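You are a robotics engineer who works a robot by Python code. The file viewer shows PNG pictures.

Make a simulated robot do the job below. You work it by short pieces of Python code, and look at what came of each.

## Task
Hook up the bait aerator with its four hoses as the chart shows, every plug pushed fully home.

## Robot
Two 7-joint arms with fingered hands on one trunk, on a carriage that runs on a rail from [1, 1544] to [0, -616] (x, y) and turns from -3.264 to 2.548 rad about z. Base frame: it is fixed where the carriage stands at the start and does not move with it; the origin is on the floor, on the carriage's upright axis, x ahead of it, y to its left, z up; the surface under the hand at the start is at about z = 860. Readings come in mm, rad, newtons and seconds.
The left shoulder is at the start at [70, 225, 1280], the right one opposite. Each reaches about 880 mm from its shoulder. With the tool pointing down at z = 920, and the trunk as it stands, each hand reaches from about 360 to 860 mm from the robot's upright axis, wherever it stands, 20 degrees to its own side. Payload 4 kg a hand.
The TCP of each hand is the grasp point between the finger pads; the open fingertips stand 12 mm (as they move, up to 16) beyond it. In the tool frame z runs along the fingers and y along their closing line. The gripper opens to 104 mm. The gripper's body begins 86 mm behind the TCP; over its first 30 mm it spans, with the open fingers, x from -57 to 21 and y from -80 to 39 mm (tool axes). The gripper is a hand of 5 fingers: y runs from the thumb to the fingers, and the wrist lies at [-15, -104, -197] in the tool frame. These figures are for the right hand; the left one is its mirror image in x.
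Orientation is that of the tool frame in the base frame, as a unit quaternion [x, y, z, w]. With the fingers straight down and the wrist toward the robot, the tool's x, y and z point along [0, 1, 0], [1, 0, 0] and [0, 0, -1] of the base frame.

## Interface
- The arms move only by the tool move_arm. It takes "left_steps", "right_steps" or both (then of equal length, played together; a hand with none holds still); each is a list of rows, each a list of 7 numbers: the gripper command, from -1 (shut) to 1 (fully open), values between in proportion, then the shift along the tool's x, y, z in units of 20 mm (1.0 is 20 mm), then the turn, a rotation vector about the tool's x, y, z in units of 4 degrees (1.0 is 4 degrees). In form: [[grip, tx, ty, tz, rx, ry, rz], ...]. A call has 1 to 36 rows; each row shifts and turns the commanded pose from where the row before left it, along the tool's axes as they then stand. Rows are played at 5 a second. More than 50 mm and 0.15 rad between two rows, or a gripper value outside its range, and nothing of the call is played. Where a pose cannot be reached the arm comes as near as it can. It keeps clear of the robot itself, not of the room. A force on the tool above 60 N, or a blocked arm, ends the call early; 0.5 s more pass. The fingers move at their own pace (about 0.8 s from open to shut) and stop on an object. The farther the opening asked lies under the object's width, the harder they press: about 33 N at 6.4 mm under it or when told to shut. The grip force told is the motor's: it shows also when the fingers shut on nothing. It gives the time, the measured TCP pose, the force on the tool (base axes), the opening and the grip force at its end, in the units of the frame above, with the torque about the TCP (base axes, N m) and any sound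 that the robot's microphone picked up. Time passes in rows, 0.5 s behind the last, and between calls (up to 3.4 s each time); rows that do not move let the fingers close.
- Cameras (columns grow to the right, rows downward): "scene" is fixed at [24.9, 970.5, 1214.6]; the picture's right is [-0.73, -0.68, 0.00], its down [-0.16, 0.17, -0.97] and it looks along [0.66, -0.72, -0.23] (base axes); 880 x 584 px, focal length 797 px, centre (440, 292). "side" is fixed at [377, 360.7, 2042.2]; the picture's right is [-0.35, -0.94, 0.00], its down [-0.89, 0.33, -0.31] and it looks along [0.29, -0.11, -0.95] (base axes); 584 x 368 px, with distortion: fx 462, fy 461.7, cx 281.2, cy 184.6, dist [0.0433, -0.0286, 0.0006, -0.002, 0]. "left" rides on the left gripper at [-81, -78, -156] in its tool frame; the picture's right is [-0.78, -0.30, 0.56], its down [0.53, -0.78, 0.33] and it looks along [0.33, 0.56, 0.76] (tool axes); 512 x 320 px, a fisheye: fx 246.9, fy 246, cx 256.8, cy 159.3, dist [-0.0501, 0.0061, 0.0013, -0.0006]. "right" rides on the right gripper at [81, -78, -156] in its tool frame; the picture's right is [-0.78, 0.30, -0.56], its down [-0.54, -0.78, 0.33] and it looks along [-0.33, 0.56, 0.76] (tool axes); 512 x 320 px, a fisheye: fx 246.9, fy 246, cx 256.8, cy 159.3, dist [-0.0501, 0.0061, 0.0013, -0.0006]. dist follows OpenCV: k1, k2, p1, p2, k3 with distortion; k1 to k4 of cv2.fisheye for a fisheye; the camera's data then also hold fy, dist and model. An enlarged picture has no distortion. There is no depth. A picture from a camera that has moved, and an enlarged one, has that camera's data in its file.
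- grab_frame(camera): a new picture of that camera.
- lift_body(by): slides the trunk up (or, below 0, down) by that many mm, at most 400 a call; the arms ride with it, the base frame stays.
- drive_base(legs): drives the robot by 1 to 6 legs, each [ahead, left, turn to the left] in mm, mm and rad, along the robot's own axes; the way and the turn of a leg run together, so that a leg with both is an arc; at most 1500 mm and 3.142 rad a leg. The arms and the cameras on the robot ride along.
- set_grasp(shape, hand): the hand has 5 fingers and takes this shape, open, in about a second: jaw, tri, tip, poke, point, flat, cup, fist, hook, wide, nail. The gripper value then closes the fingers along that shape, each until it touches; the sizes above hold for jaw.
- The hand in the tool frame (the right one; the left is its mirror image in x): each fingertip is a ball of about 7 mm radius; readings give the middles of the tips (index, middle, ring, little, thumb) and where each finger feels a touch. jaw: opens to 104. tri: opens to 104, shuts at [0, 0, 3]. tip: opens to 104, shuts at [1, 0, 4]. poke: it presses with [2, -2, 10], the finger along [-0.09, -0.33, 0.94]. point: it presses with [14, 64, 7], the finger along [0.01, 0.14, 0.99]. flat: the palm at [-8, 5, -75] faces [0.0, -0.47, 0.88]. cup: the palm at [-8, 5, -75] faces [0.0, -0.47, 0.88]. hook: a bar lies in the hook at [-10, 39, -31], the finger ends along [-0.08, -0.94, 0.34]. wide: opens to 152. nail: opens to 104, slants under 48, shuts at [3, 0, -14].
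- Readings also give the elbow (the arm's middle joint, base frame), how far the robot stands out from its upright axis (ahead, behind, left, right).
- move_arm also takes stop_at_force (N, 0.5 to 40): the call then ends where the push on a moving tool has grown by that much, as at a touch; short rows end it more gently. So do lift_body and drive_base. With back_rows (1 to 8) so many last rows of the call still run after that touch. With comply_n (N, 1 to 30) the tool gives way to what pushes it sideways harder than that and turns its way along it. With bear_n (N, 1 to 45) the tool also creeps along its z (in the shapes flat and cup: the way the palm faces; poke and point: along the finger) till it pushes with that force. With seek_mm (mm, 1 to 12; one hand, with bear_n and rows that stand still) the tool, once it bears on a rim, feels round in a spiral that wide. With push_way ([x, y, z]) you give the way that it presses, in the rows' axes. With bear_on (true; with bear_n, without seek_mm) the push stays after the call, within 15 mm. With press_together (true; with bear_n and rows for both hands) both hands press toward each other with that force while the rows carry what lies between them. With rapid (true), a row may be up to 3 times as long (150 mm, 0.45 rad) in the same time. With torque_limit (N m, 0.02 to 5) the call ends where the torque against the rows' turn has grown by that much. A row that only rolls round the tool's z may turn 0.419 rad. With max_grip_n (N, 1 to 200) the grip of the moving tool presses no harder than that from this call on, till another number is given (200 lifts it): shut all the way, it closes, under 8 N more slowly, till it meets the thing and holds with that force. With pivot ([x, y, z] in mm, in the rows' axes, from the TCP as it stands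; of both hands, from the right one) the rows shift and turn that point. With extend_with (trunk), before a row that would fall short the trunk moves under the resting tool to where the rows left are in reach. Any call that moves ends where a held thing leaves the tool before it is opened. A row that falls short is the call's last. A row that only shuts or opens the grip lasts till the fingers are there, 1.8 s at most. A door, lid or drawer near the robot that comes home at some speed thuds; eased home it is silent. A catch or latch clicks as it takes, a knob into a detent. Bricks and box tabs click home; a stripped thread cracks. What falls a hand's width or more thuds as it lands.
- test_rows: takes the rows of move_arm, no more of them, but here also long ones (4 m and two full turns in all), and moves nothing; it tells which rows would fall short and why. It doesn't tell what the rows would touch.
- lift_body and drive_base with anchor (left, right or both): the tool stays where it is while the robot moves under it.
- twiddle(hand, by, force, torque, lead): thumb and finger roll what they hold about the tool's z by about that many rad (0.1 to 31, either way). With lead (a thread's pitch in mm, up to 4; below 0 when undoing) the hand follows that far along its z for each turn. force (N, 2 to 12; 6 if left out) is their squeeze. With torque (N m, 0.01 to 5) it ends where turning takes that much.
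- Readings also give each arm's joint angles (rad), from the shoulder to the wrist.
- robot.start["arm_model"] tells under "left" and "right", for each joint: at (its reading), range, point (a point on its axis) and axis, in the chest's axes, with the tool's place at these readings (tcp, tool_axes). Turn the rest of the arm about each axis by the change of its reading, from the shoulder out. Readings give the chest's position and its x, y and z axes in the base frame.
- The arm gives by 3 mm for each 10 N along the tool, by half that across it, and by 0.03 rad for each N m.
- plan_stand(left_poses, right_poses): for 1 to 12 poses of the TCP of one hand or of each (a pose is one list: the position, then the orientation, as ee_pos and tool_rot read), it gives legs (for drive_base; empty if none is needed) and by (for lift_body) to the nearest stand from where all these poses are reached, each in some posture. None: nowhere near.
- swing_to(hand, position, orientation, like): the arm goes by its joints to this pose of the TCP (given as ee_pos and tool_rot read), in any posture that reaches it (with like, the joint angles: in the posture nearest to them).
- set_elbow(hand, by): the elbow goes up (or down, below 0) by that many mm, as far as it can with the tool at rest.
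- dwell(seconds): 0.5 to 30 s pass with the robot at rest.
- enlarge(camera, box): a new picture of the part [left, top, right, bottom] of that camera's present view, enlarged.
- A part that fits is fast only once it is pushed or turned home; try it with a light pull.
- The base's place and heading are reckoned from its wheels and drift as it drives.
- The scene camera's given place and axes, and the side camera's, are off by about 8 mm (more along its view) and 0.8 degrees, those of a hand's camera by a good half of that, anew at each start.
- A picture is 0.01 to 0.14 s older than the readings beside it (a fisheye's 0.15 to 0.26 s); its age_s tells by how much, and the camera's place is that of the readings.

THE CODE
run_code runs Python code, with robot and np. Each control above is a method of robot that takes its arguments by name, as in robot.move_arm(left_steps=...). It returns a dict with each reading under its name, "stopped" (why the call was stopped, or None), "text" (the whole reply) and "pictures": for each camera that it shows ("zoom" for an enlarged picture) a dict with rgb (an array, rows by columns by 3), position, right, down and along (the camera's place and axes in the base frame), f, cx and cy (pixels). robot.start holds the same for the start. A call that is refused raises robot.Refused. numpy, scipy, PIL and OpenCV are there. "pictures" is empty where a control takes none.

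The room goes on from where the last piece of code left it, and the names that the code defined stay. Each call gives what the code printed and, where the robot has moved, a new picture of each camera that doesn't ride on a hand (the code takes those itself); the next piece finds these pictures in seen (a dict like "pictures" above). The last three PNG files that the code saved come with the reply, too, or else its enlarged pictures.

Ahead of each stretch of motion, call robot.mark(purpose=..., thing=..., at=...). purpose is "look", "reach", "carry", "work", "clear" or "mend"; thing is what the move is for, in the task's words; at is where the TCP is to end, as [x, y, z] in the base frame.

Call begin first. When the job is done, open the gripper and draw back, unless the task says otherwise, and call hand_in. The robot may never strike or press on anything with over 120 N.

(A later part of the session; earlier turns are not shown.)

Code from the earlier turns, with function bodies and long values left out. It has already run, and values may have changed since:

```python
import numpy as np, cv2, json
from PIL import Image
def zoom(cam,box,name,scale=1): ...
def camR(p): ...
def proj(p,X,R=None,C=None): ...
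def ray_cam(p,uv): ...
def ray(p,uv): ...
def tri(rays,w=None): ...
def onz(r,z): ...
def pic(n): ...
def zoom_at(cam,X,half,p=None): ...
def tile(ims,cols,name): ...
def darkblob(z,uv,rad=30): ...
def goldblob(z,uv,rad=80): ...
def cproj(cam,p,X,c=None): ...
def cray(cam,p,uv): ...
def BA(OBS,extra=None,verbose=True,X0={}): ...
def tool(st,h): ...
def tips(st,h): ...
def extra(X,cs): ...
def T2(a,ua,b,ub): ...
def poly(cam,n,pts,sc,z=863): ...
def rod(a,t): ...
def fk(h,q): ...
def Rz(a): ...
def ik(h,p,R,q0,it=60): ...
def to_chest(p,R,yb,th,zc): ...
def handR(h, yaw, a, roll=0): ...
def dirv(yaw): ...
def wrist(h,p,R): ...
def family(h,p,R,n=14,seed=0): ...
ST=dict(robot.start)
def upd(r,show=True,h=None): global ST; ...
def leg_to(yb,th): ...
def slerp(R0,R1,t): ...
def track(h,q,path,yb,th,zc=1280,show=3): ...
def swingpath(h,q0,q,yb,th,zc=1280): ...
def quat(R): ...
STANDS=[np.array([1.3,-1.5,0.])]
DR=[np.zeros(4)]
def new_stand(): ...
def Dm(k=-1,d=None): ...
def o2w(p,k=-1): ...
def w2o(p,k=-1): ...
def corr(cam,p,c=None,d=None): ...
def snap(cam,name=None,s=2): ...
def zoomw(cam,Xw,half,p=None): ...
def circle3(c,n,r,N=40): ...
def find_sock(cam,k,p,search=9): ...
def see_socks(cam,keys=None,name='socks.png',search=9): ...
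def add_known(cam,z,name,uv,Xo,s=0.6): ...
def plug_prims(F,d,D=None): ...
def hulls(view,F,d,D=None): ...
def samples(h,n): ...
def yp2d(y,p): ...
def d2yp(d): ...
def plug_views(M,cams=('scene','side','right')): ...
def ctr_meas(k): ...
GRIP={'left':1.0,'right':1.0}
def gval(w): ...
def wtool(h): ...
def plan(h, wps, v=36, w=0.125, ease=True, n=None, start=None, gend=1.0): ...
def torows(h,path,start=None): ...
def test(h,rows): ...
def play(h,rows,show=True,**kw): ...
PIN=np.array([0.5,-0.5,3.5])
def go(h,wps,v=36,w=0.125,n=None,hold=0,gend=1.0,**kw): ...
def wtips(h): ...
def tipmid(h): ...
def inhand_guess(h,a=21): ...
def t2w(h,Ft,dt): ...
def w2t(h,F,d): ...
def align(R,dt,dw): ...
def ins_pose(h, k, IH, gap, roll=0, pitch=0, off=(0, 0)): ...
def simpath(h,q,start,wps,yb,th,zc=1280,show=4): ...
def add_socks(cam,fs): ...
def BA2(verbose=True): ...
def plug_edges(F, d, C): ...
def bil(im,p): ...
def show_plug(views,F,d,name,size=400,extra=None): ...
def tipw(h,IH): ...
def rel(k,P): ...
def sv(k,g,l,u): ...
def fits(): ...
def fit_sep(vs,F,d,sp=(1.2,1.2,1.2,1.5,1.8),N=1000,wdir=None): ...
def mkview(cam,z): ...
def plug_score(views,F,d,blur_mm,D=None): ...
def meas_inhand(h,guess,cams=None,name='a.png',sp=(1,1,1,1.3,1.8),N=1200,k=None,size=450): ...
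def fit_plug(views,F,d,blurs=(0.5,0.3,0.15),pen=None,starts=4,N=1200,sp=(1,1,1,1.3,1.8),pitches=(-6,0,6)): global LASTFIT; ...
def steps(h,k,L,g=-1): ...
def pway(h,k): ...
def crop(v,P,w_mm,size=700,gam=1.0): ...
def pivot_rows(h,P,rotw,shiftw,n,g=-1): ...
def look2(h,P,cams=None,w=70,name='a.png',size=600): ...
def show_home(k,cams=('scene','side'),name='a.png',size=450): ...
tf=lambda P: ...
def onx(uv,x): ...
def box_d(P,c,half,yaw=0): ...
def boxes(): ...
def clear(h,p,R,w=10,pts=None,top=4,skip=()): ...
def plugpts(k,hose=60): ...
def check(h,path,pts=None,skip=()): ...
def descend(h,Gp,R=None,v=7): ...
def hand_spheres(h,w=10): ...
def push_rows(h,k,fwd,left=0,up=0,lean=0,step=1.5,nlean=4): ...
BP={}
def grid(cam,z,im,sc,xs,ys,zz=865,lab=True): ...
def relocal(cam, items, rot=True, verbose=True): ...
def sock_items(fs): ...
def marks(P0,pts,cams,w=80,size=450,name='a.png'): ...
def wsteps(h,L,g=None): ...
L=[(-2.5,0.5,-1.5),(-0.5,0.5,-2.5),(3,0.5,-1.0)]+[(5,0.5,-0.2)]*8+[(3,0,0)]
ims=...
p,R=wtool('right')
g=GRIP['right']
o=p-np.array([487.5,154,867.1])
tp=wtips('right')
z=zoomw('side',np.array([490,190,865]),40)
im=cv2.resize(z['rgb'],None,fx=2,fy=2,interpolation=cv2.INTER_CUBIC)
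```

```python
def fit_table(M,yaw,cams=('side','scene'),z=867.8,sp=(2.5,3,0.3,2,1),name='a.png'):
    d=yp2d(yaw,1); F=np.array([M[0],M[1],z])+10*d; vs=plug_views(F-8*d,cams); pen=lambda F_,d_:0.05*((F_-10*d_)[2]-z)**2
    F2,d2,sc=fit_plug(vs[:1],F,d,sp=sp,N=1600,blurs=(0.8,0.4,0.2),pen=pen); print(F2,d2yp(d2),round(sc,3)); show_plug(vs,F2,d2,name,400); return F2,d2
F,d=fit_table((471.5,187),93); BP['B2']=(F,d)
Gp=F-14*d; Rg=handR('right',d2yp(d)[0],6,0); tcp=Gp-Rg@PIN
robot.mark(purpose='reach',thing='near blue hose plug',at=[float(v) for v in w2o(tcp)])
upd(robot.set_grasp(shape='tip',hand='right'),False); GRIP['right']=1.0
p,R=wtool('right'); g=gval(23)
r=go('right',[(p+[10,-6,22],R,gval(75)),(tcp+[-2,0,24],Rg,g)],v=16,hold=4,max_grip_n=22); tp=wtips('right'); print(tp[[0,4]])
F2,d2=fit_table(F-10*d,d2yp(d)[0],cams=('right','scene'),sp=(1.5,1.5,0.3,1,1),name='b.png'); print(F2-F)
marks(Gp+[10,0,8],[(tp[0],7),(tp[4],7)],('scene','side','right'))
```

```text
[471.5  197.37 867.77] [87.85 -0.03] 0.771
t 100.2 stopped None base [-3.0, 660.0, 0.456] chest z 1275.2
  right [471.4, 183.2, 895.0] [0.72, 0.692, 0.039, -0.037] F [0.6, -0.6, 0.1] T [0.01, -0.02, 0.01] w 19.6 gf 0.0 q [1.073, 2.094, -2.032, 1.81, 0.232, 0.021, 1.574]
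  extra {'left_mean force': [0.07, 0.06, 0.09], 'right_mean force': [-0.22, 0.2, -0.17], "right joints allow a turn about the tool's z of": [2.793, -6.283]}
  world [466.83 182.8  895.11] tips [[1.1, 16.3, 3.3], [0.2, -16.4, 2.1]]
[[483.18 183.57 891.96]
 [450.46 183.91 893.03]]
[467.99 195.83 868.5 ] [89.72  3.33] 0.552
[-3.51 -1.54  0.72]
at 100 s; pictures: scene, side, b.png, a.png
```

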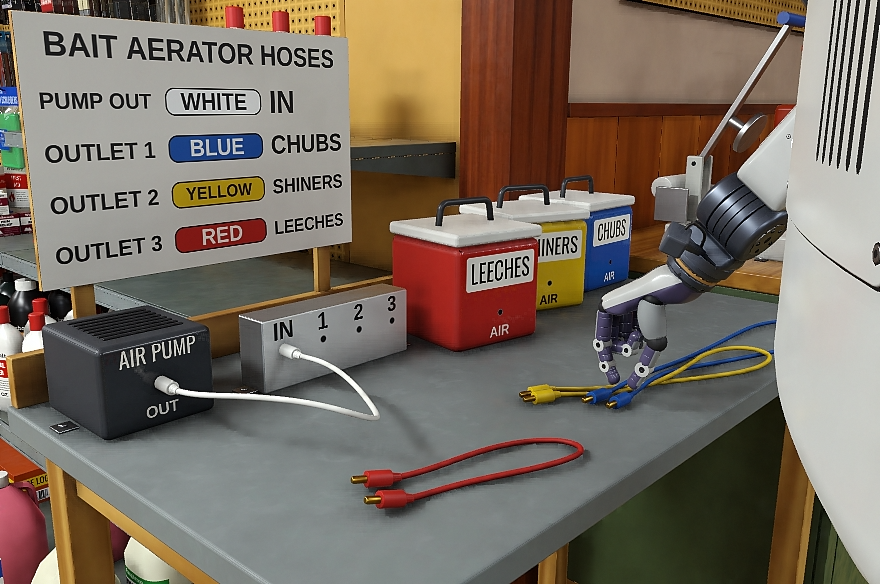

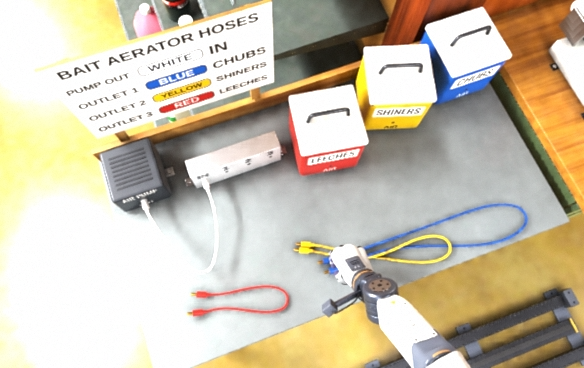

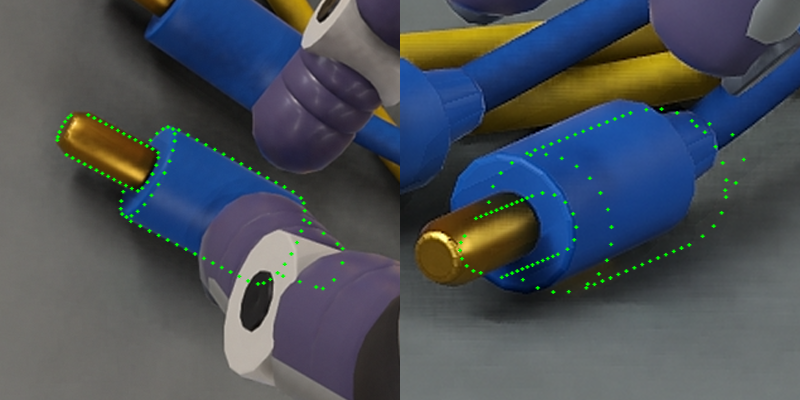

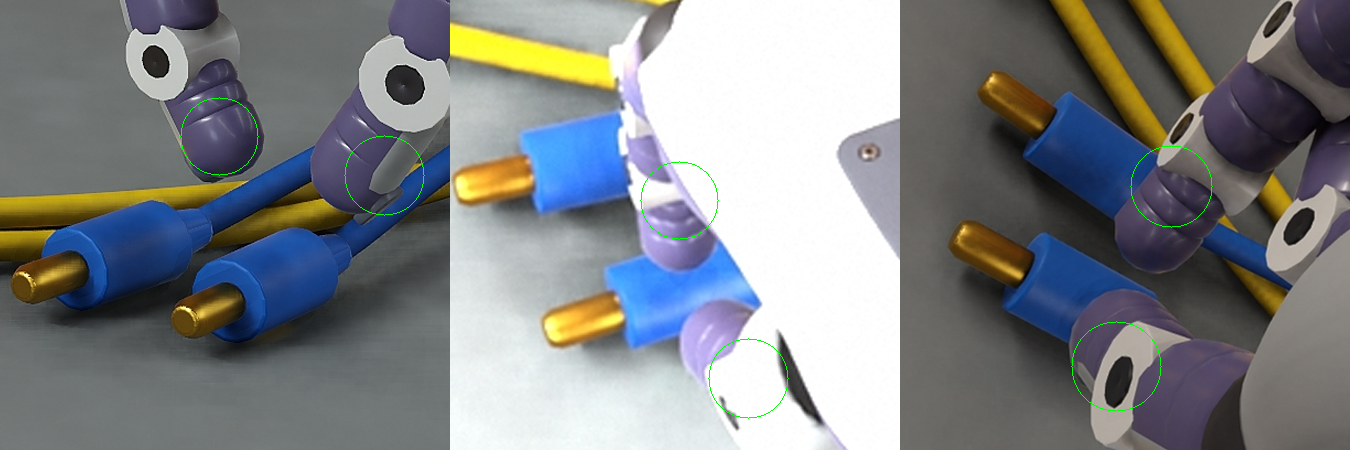

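```python
def shift_local(h,dl):
    # the hand camera saw a thing dl away from its world place: move the local drift to match
    pv=np.array(ST[h+'_ee_pos'],float)*[1,1,0]; Q0,t0=Dm(); STANDS.append(pv); DR.append(np.array([*((Q0@pv+t0-pv)[:2]-dl[:2]),DR[-1][2],DR[-1][3]]))
shift_local('right',F2-F)
p,R=wtool('right'); e=Gp+[-0.8,0,0]-tipmid('right'); e[2]=871-tipmid('right')[2]; print(e)
L=[(e[0]/2,e[1]/2,0),(e[0]/2,e[1]/2,-1)]+[(0,0,(e[2]+1)/4)]*4
r=play('right',wsteps('right',L),stop_at_force=4); tp=wtips('right'); print(tp[[0,4]])
marks(Gp+[10,0,8],[(tp[0],7),(tp[4],7)],('scene','side','right'))
```

```text
[ -0.16  -1.9  -21.49]
t 102.0 stopped None base [-3.0, 660.0, 0.456] chest z 1275.2
  right [471.1, 180.7, 874.8] [0.72, 0.692, 0.039, -0.037] F [-0.7, 0.5, -0.3] T [0.04, -0.02, 0.0] w 20.9 gf 0.1 q [1.182, 2.072, -2.133, 1.77, 0.22, 0.016, 1.548]
  extra {'right_touch': [[-0.8, 27.2, 2.5], None, None, None, None], "right joints allow a turn about the tool's z of": [2.793, -6.283]}
  world [470.04 181.84 874.91] tips [[-0.5, 17.7, 4.4], [0.0, -18.8, 2.6]]
[[487.72 181.08 870.49]
 [451.26 182.91 872.31]]
at 102 s; pictures: scene, side, a.png
```

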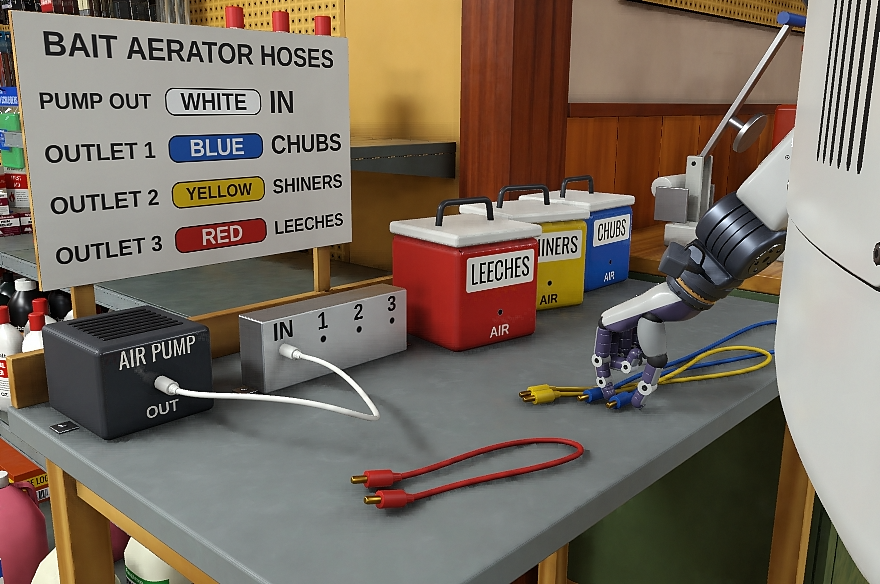

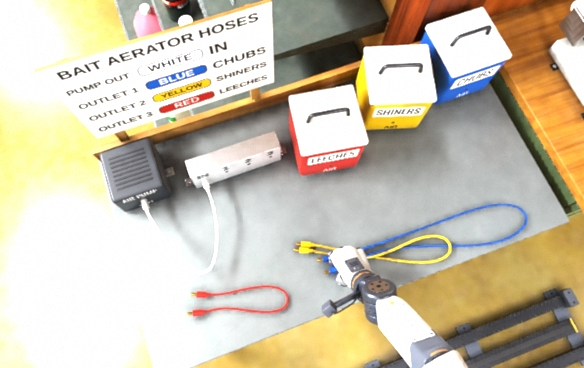

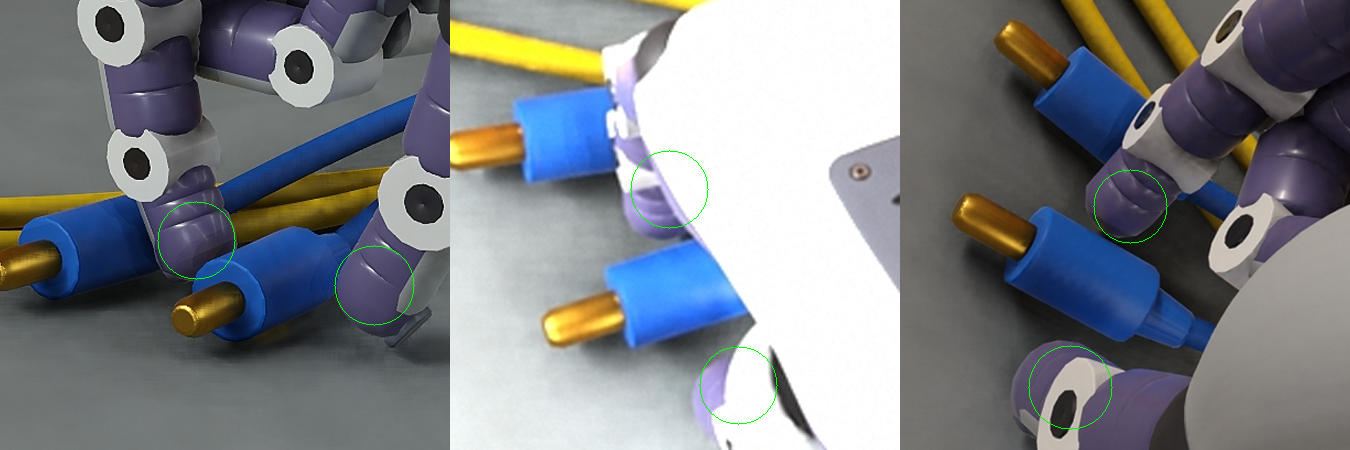

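```python
g=GRIP['right']; p,R=wtool('right'); dn=[float(x) for x in R.T@np.array([0,0,-1.])]
r=play('right',wsteps('right',[(1,-1,-1.5),(0,0,-1)])+[[g,0,0,0,0,0,0]]*2+[[-1,0,0,0,0,0,0]]*3,bear_n=5,push_way=dn,max_grip_n=15); print(wtips('right')[[0,4]])
IH=meas_inhand('right',w2t('right',F,d),sp=(1.5,1.5,0.7,1.5,1.5))
```

```text
t 104.0 stopped None base [-3.0, 660.0, 0.456] chest z 1275.2
  right [472.5, 179.8, 871.5] [0.72, 0.692, 0.04, -0.036] F [0.4, -0.1, 4.7] T [0.03, -0.04, -0.04] w 10.3 gf 14.9 q [1.206, 2.065, -2.152, 1.758, 0.22, 0.016, 1.545]
  extra {'left_mean force': [-0.15, 0.03, -0.08], 'right_mean force': [0.26, -0.39, 5.8], 'right_touch': [[1.3, 7.8, 6.3], None, None, None, [0.2, -7.3, 3.5]], "right joints allow a turn about the tool's z of": [2.793, -6.283]}
  world [471.43 180.94 871.61] tips [[1.0, 10.7, 4.1], [0.2, -12.9, 3.2]]
[[482.2  181.92 867.68]
 [458.58 182.02 868.4 ]]
world F [473.57 197.82 865.54] yaw/pitch [91.84  3.23] score 0.438 | tool F [16.2   1.4   7.86] a 2.9 side -4.2
    [(-0.438, [473.9, 187.8, 865.0], [91.8, 3.2]), (-0.438, [473.9, 187.8, 864.9], [92.1, 3.8]), (-0.438, [473.9, 187.9, 865.0], [92.2, 3.8]), (-0.435, [474.0, 187.8, 864.8], [92.4, 4.2])]
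at 104 s; pictures: scene, side, a.png
```

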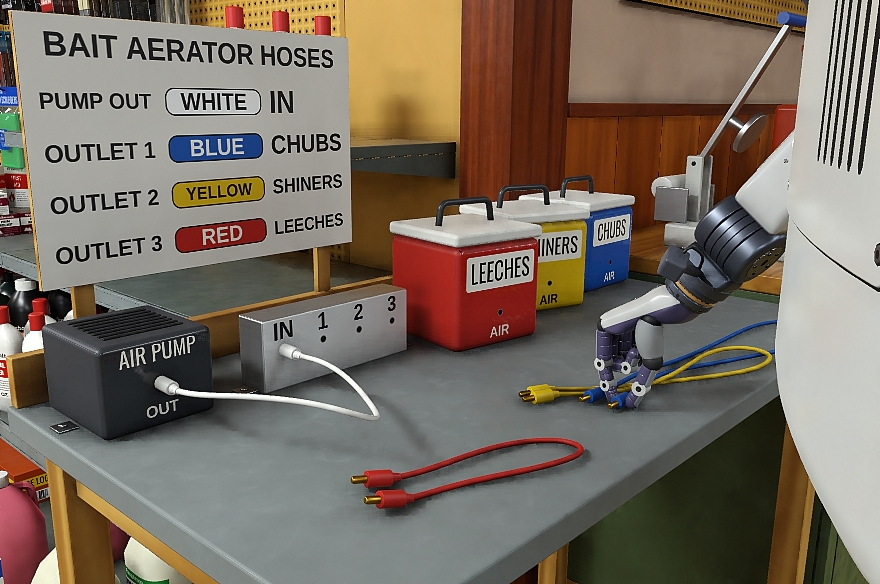

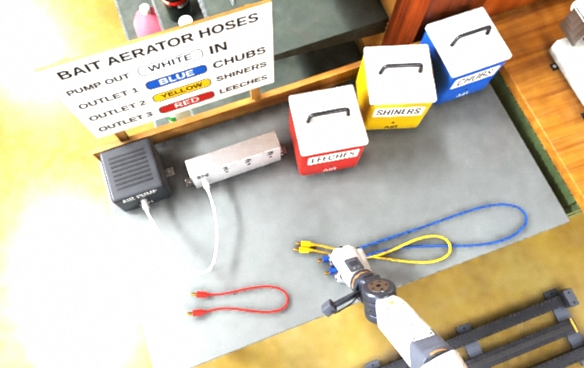

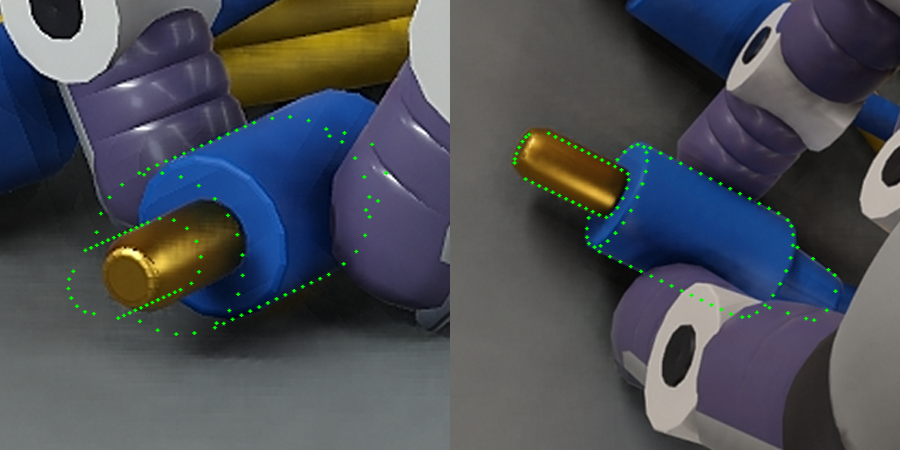

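```python
IH=(np.array([15.3,-1.2,4.8]),np.array([np.cos(0.1),0,np.sin(0.1)]))
p,R=wtool('right')
robot.mark(purpose='carry',thing='blue hose plug to outlet 1',at=[786,354,912])
wps=[(p+[0,12,20],R,-1),(np.array([492,270,898.]),handR('right',75,8,0),-1),(np.array([560,325,898.]),handR('right',50,8,0),-1),(np.array([630,350,895.]),handR('right',28,8,0),-1)]
r=go('right',wps,v=20,w=0.1,hold=1)
IH2=meas_inhand('right',IH,cams=('right',),sp=(1,1,0.3,1.5,2.5))
def top(P=(560,100),half=110,name='b.png',step=50):
    z=zoomw('side',np.array([P[0],P[1],865]),half); im=cv2.resize(z['rgb'],None,fx=2.2,fy=2.2,interpolation=cv2.INTER_CUBIC)
    Image.fromarray(grid('side',z,im,2.2,range(400,801,step),range(-400,701,step))).save(name)
top()
```

```text
t 106.3 stopped stopped in row 9 (right hand): the held thing left the tool; the commanded pose is now the measured one base [-3.0, 660.0, 0.456] chest z 1276.0
  right [508.0, 288.9, 898.4] [0.831, 0.552, 0.056, -0.037] F [0.1, -0.8, 0.1] T [0.05, 0.0, 0.02] w 0.1 gf 11.3 q [1.312, 1.981, -2.08, 2.107, 0.318, -0.651, 1.803]
  extra {"right joints allow a turn about the tool's z of": [1.92, -6.283], 'stopped in row 9 (right hand)': 'the held thing left the tool; the commanded pose is now the measured one'}
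  world [507.16 289.97 898.51] tips [[2.6, 5.6, 4.9], [1.0, -7.2, 3.0]]
world F [503.57 308.5  897.39] yaw/pitch [71.74  4.92] score 0.131 | tool F [ 15.38 -10.53   3.2 ] a 2.8 side -4.7
    [(-0.131, [500.4, 299.0, 896.5], [71.7, 4.9]), (-0.131, [500.7, 298.6, 895.6], [71.2, 4.4]), (-0.13, [500.8, 298.4, 895.2], [71.1, 4.0]), (-0.116, [501.1, 298.6, 893.8], [70.8, -0.8])]
at 107 s; pictures: scene, side, a.png, b.png
```

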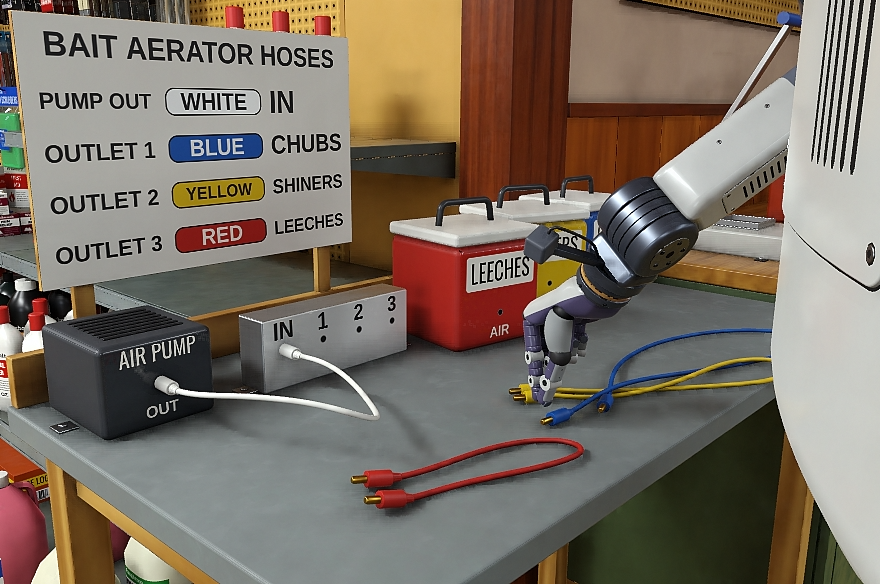

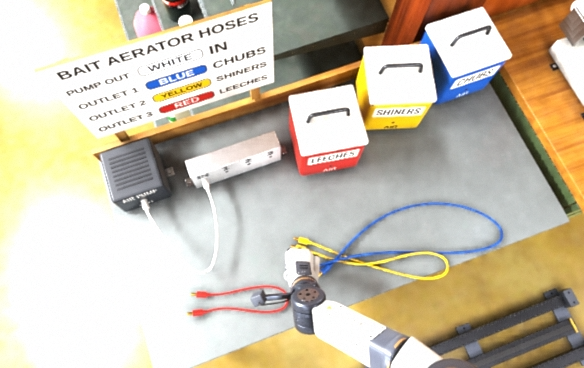

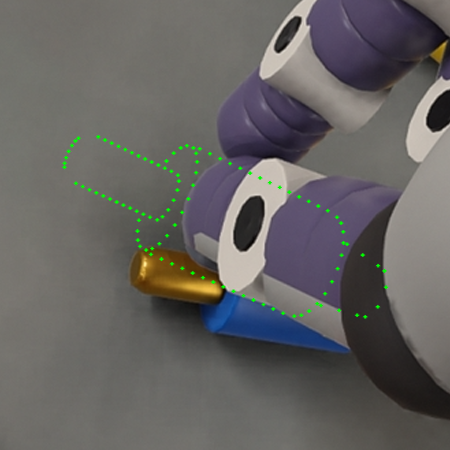

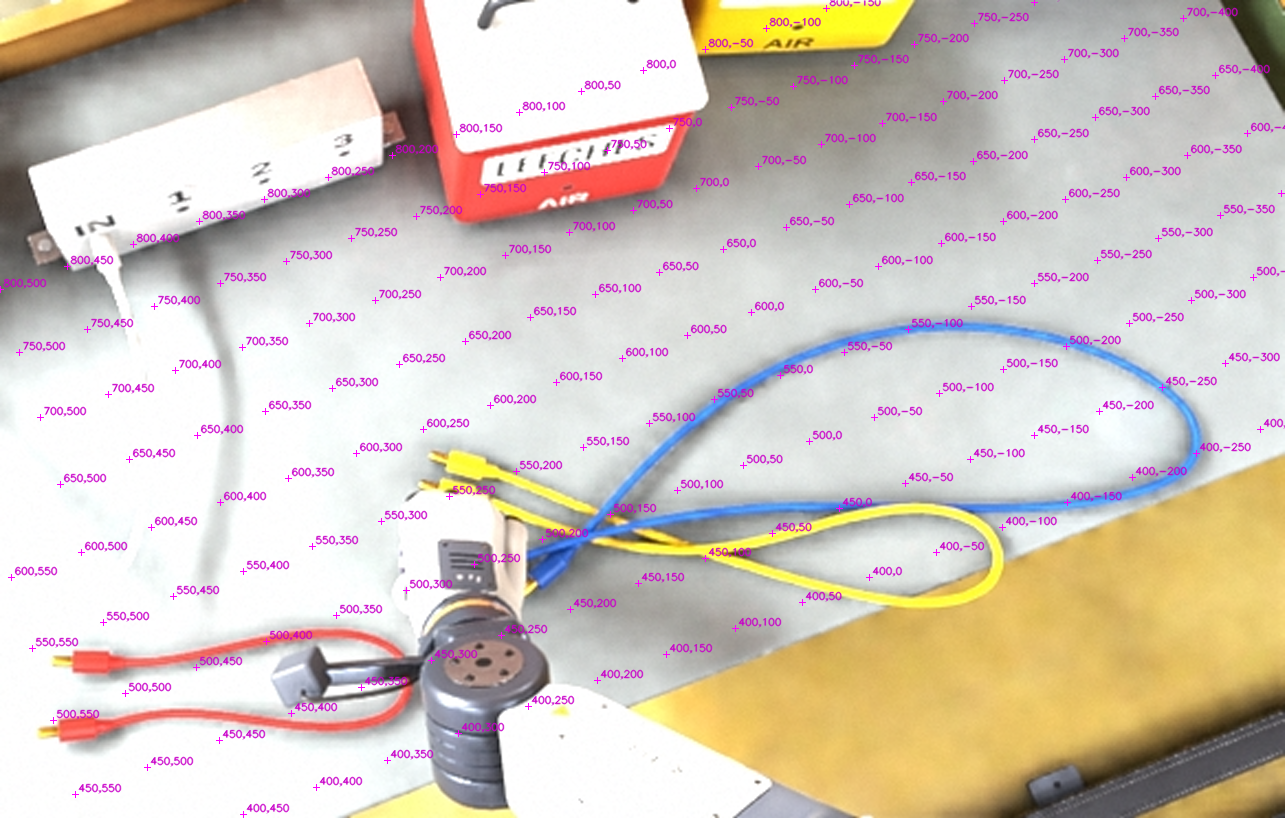

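```python
ps=snap('scene'); M=onz(cray('scene',ps,(560,416)),867.5); T=onz(cray('scene',ps,(543,421.5)),867.5); print(M,T)
yw=d2yp(T-M)[0]; d=yp2d(yw,0); F=T-14*d; vs=plug_views(F-8*d,('scene','right'))
F,d,sc=fit_plug(vs[:1],F,d,sp=(2,3,0.3,2,1),N=1600,blurs=(0.8,0.4,0.2),pen=lambda F_,d_:0.1*((F_-10*d_)[2]-867.7)**2); print(F,d2yp(d),sc); show_plug(vs,F,d,'a.png',400); BP['B2']=(F,d)
z=zoom('scene',[480,350,660,470],'s_cross',1.3); 
for n,uv in[('Y2 tip',(513,398)),('Y1 tip',(510,391)),('B1 tip',(601,410)),('red',(583,450)),('red',(575,443)),('red',(555,439))]: print(n,onz(cray('scene',ps,uv),867.5 if 'tip' in n else 863))
snap('right','r');
```

```text
[495.27 272.61 867.5 ] [499.7  298.28 867.5 ]
[496.98 287.72 867.79] [83.74  0.5 ] 0.7331714430100417
s_cross (584, 880, 3) {'position': array([  24.9,  970.5, 1214.6]), 'right': array([-0.73, -0.68,  0.  ]), 'down': array([-0.16,  0.17, -0.97]), 'along': array([ 0.66, -0.72, -0.23]), 'f': 3878.9, 'cx': -192.7, 'cy': -282.3, 'age_s': 0.054}
Y2 tip [565.84 265.51 867.5 ]
Y1 tip [582.5  249.79 867.5 ]
B1 tip [472.08 225.92 867.5 ]
red [433.87 321.2  863.  ]
red [449.11 312.56 863.  ]
red [469.66 318.64 863.  ]
at 107 s; pictures: a.png, s_cross.png, r.png
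```

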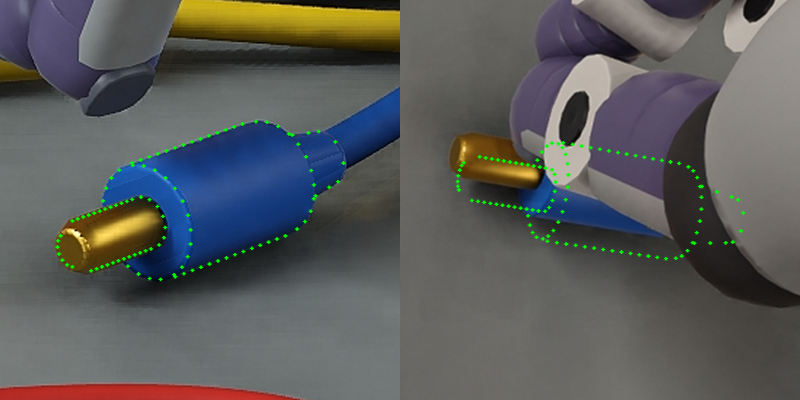

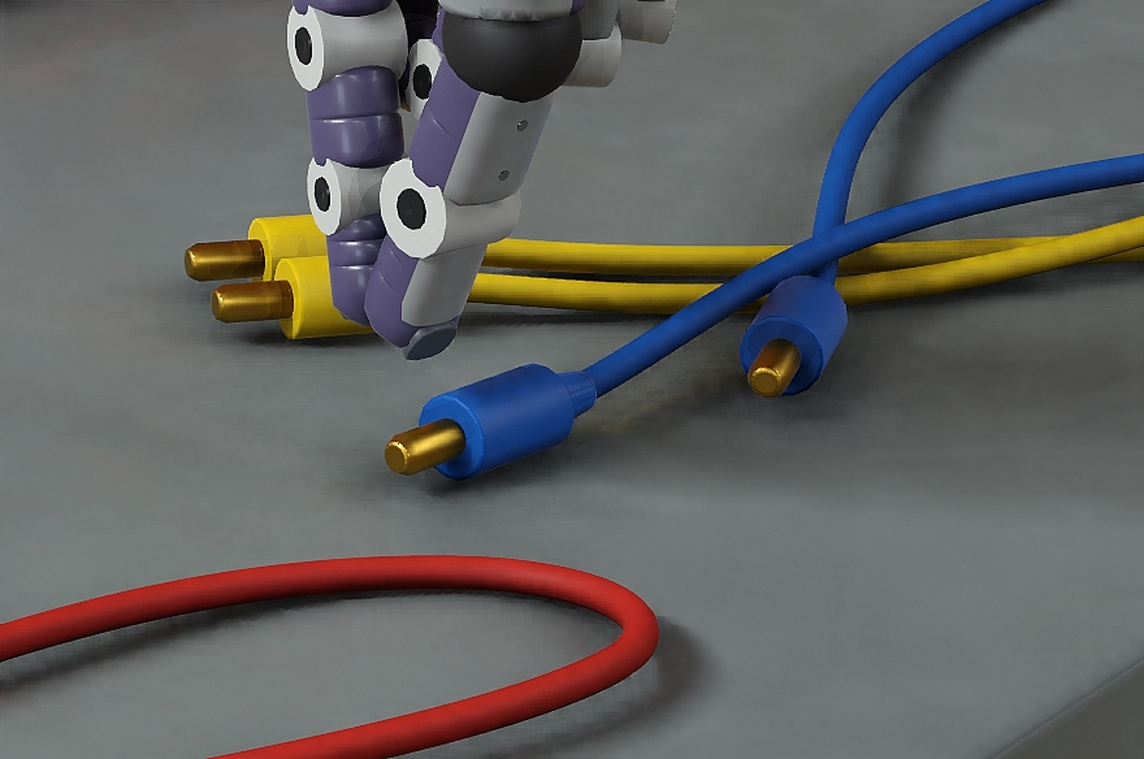

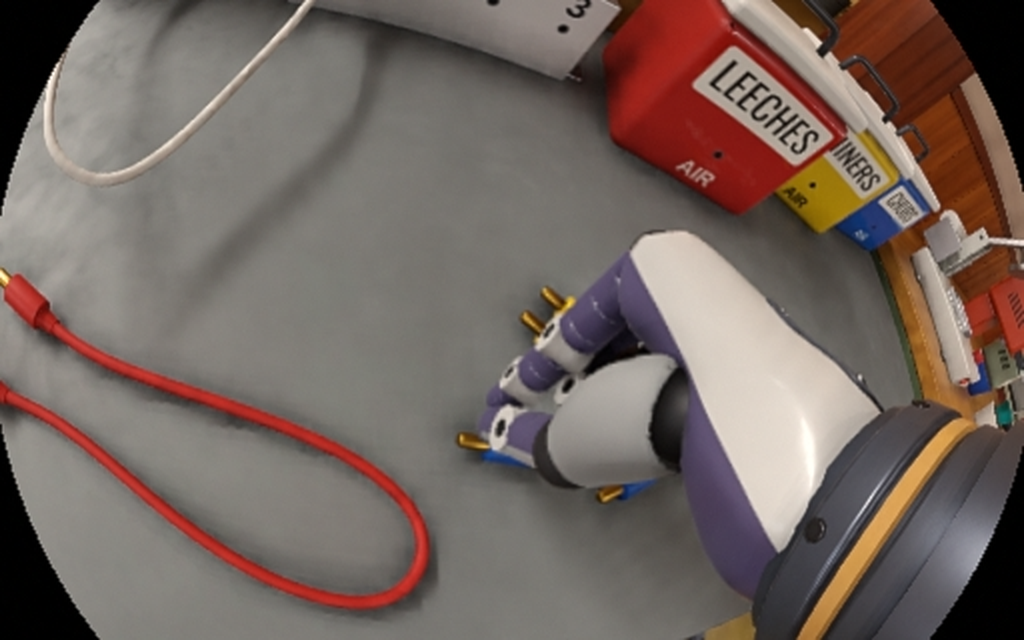

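```python
PINN=np.array([2.5,0,-14.5])
def grasp_pose(F,d,back=17,lean=7,yaw=None,roll=0,h='right'):
    Gp=F-back*d; Gp[2]=867.5; Rg=handR(h,d2yp(d)[0] if yaw is None else yaw,lean,roll); return Gp,Rg,Gp-Rg@(PINN*[1 if h=='right' else -1,1,1])
Gp,Rg,tcp=grasp_pose(F,d)
robot.mark(purpose='mend',thing='dropped blue hose plug',at=[float(v) for v in w2o(tcp)])
upd(robot.set_grasp(shape='nail',hand='right'),False); GRIP['right']=1.0
g=gval(27); p,R=wtool('right')
r=go('right',[(tcp+[0,0,27],Rg,g)],n=5,gend=0.6,hold=4); tp=wtips('right'); print(tp[[0,4]])
F2,d2=fit_table(F-10*d,d2yp(d)[0],cams=('right','scene'),sp=(2,2,0.3,1,1),name='b.png'); print(F2-F)
marks(Gp+[0,0,12],[(tp[0],7),(tp[4],7)],('scene','side','right'),w=120)
```

```text
t 109.6 stopped None base [-3.0, 660.0, 0.456] chest z 1277.6
  right [494.2, 270.0, 878.5] [0.746, 0.663, 0.046, -0.039] F [-0.4, 0.0, 0.2] T [0.03, 0.03, -0.03] w 28.0 gf 0.2 q [1.241, 2.009, -2.108, 1.991, 0.222, -0.318, 1.648]
  extra {'left_mean force': [0.0, 0.06, -0.21], 'right_mean force': [0.26, 0.11, -0.26], "right joints allow a turn about the tool's z of": [2.269, -6.283]}
  world [493.32 271.1  878.61] tips [[1.8, 20.9, -14.3], [2.3, -21.9, -15.3]]
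[[514.04 268.67 893.08]
 [471.58 274.16 894.01]]
[499.14 289.34 868.27] [84.62  3.28] 0.726
[2.16 1.62 0.47]
at 110 s; pictures: scene, side, b.png, a.png
```

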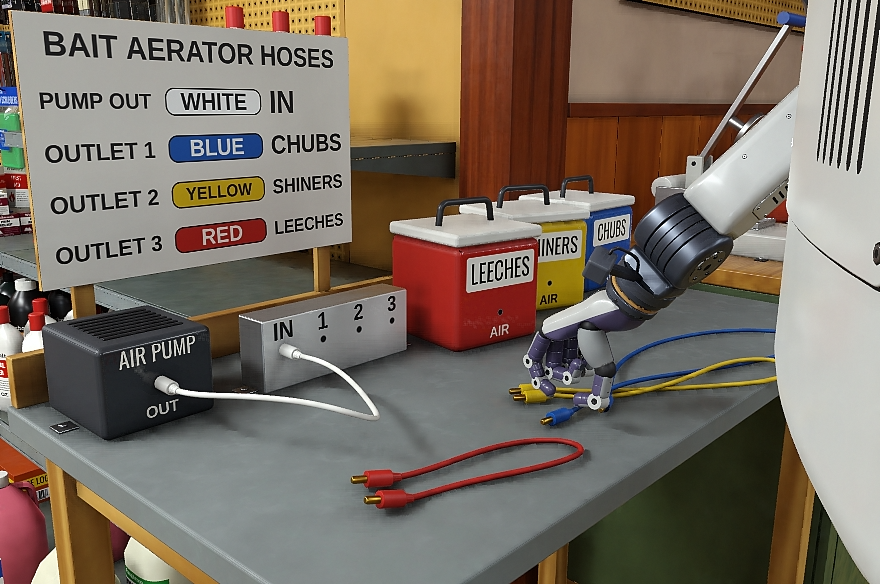

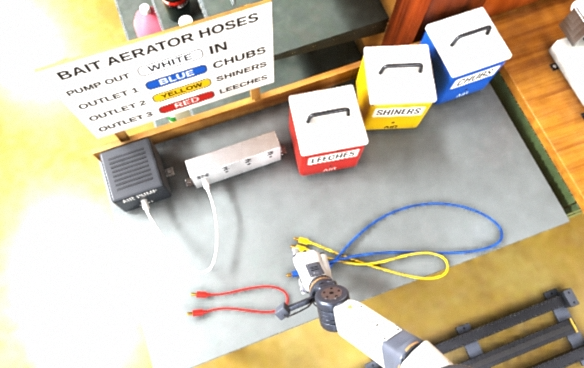

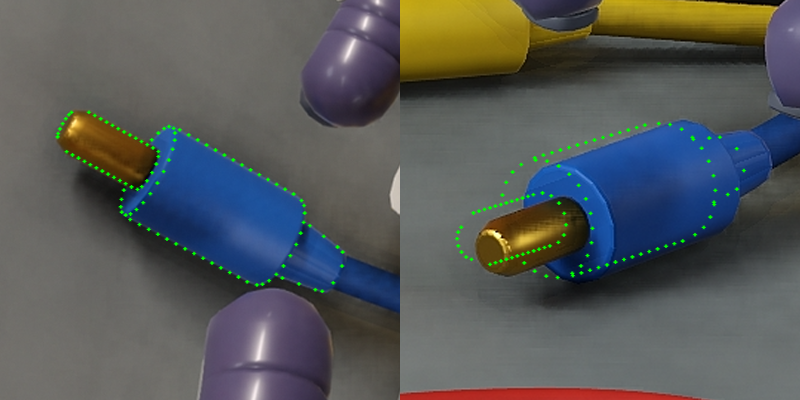

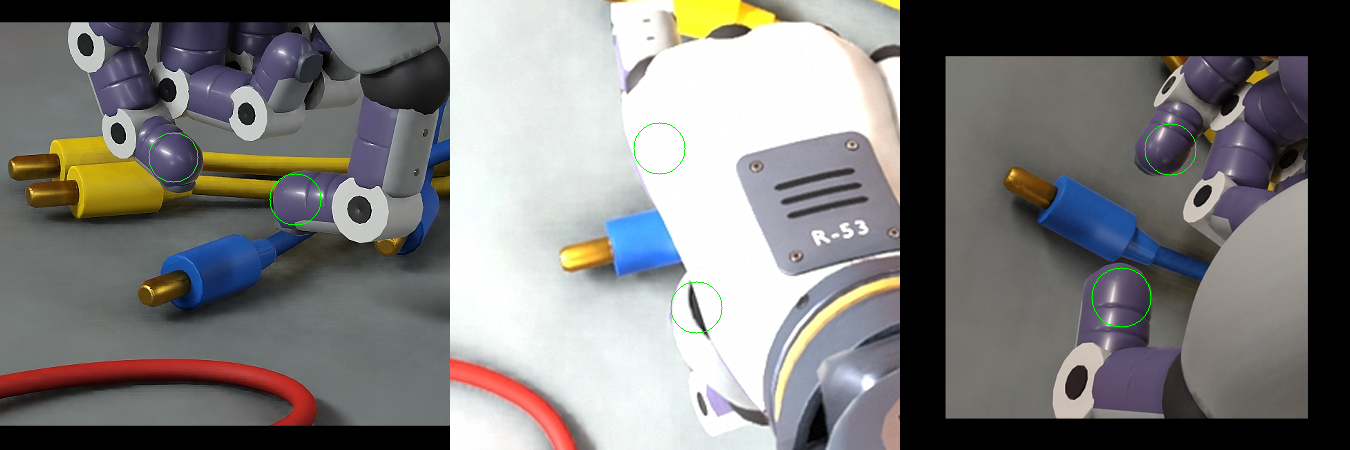

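```python
def nail_grab(h,F,d,back=18.3,press=4.5,R=None):
    Gp=F-back*d; p,R0=wtool(h); R=R0 if R is None else R; tm=np.array(ST[h+'_fingertips'])[[0,4]].mean(0); g=GRIP[h]
    r=go(h,[(np.array([Gp[0],Gp[1],871.5])-R@tm,R,g)],v=9,stop_at_force=5,show=False)
    e=Gp-tipmid(h); print('down',tipmid(h),'err',e[:2],r['stopped'])
    if r['stopped'] and tipmid(h)[2]>872.5: return None
    p,R=wtool(h); dn=[float(x) for x in R.T@np.array([0,0,-1.])]
    r=play(h,wsteps(h,[(e[0]*0.8,e[1]*0.8,-1.5),(0,0,-1.5),(0,0,0),(0,0,0)])+[[-1,0,0,0,0,0,0]]*4,bear_n=press,push_way=dn,max_grip_n=9)
    print('tips',wtips(h)[[0,4]]); return r
shift_local('right',F2-F)
r=nail_grab('right',F,d)
IH=meas_inhand('right',w2t('right',F,d),cams=('right',),sp=(1.5,1.5,0.2,1.5,1))
z=zoomw('scene',tipmid('right'),49); Image.fromarray(z['rgb']).save('b.png')
```

```text
down [495.36 267.76 872.75] err [-0.38  1.77] None
t 113.2 stopped None base [-3.0, 660.0, 0.456] chest z 1277.5
  right [499.3, 270.6, 852.0] [0.745, 0.664, 0.046, -0.039] F [-0.5, 0.7, 2.1] T [0.03, -0.04, -0.03] w 11.1 gf 8.8 q [1.382, 1.965, -2.265, 1.93, 0.131, -0.321, 1.71]
  extra {'left_mean force': [0.21, -0.04, -0.25], 'right_mean force': [-0.55, 0.12, 4.47], 'right_touch': [[4.4, 7.1, -12.9], None, None, None, [3.1, -8.6, -15.1]], "right joints allow a turn about the tool's z of": [2.269, -6.283]}
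  world [496.26 270.06 852.11] tips [[2.5, 10.7, -13.7], [2.9, -14.1, -15.8]]
tips [[506.94 269.65 866.04]
 [482.32 272.69 868.1 ]]
world F [495.89 286.46 866.68] yaw/pitch [85.25  2.55] score 0.627 | tool F [ 17.88  -2.24 -12.51] a 4.4 side -2.0
    [(-0.627, [495.1, 276.5, 866.2], [85.3, 2.5]), (-0.627, [495.2, 276.4, 866.0], [85.2, 2.3]), (-0.627, [495.1, 276.5, 866.2], [85.3, 2.7]), (-0.626, [495.2, 276.4, 865.9], [85.5, 2.8])]
at 113 s; pictures: scene, side, a.png, b.png
```

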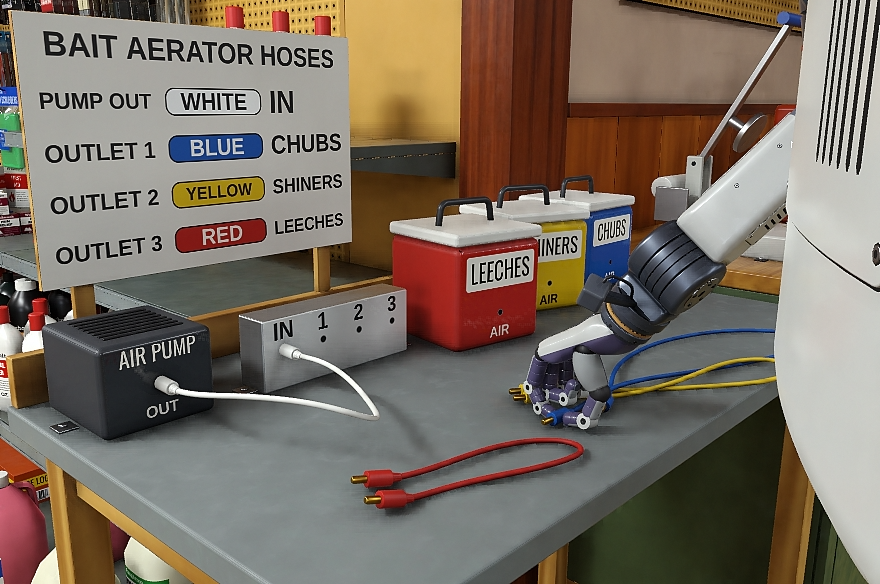

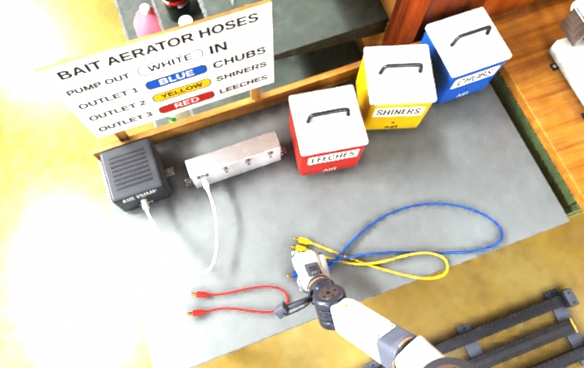

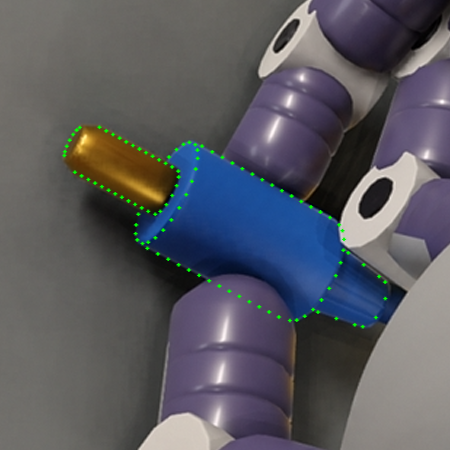

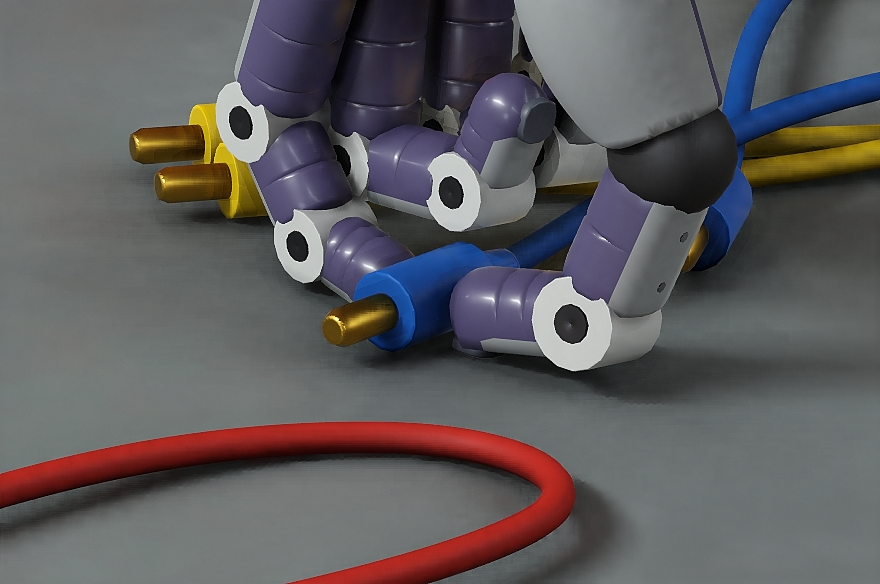

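```python
def inhand(h,guess,name='a.png',k=None,N=700):
    # hand camera only; the plug's axis must pass between the fingertips
    F,d=t2w(h,*guess); vs=plug_views(F-d*6,(h,)); p,R=wtool(h); tm=np.array(ST[h+'_fingertips'])[[0,4]].mean(0)
    def pen(F_,d_):
        Ft,dt=R.T@(F_-p),R.T@d_; q=Ft+dt*(tm[0]-Ft[0])/dt[0]; return 0.015*(q[1]-tm[1])**2
    F2,d2,sc=fit_plug(vs,F,d,N=N,sp=(1,1,1,1.2,1.6),pen=pen); Ft,dt=w2t(h,F2,d2); q=Ft+dt*(tm[0]-Ft[0])/dt[0]
    print('tool F',Ft,'a',np.degrees(np.arctan2(dt[2],abs(dt[0]))).round(1),'side',np.degrees(np.arcsin(dt[1])).round(1),'axis - tips',(q-tm)[1:],'score',round(sc,2),'world yaw/pitch',d2yp(d2))
    if k: print('TIP rel (gap,left,up)',rel(k,F2+14*d2))
    show_plug(vs,F2,d2,name,400); return Ft,dt
robot.mark(purpose='carry',thing='blue hose plug to CHUBS',at=[786,-335,897])
p,R=wtool('right')
rows=[[-1,0,0,0,0,0,0]]+torows('right',plan('right',[(p+[0,0,22],R,-1),(p+[6,6,62],R,-1)],v=14))
r=play('right',rows,max_grip_n=26)
IH=inhand('right',IH)
```

```text
t 115.1 stopped None base [-3.0, 660.0, 0.456] chest z 1277.6
  right [505.6, 275.6, 913.0] [0.745, 0.664, 0.046, -0.039] F [-0.4, -0.5, -0.9] T [0.01, 0.01, 0.02] w 7.4 gf 12.0 q [1.065, 2.032, -1.89, 2.046, 0.379, -0.328, 1.567]
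  extra {'right_touch': [[4.0, 6.1, -12.8], None, None, None, [2.5, -7.9, -14.3]], "right joints allow a turn about the tool's z of": [2.269, -6.283]}
  world [502.57 275.05 913.11] tips [[5.0, 10.0, -13.1], [1.7, -14.5, -14.4]]
tool F [ 18.99  -3.32 -13.9 ] a 1.2 side -6.0 axis - tips [ 0.59 -0.47] score 0.65 world yaw/pitch [89.38  5.69]
at 115 s; pictures: scene, side, a.png
```

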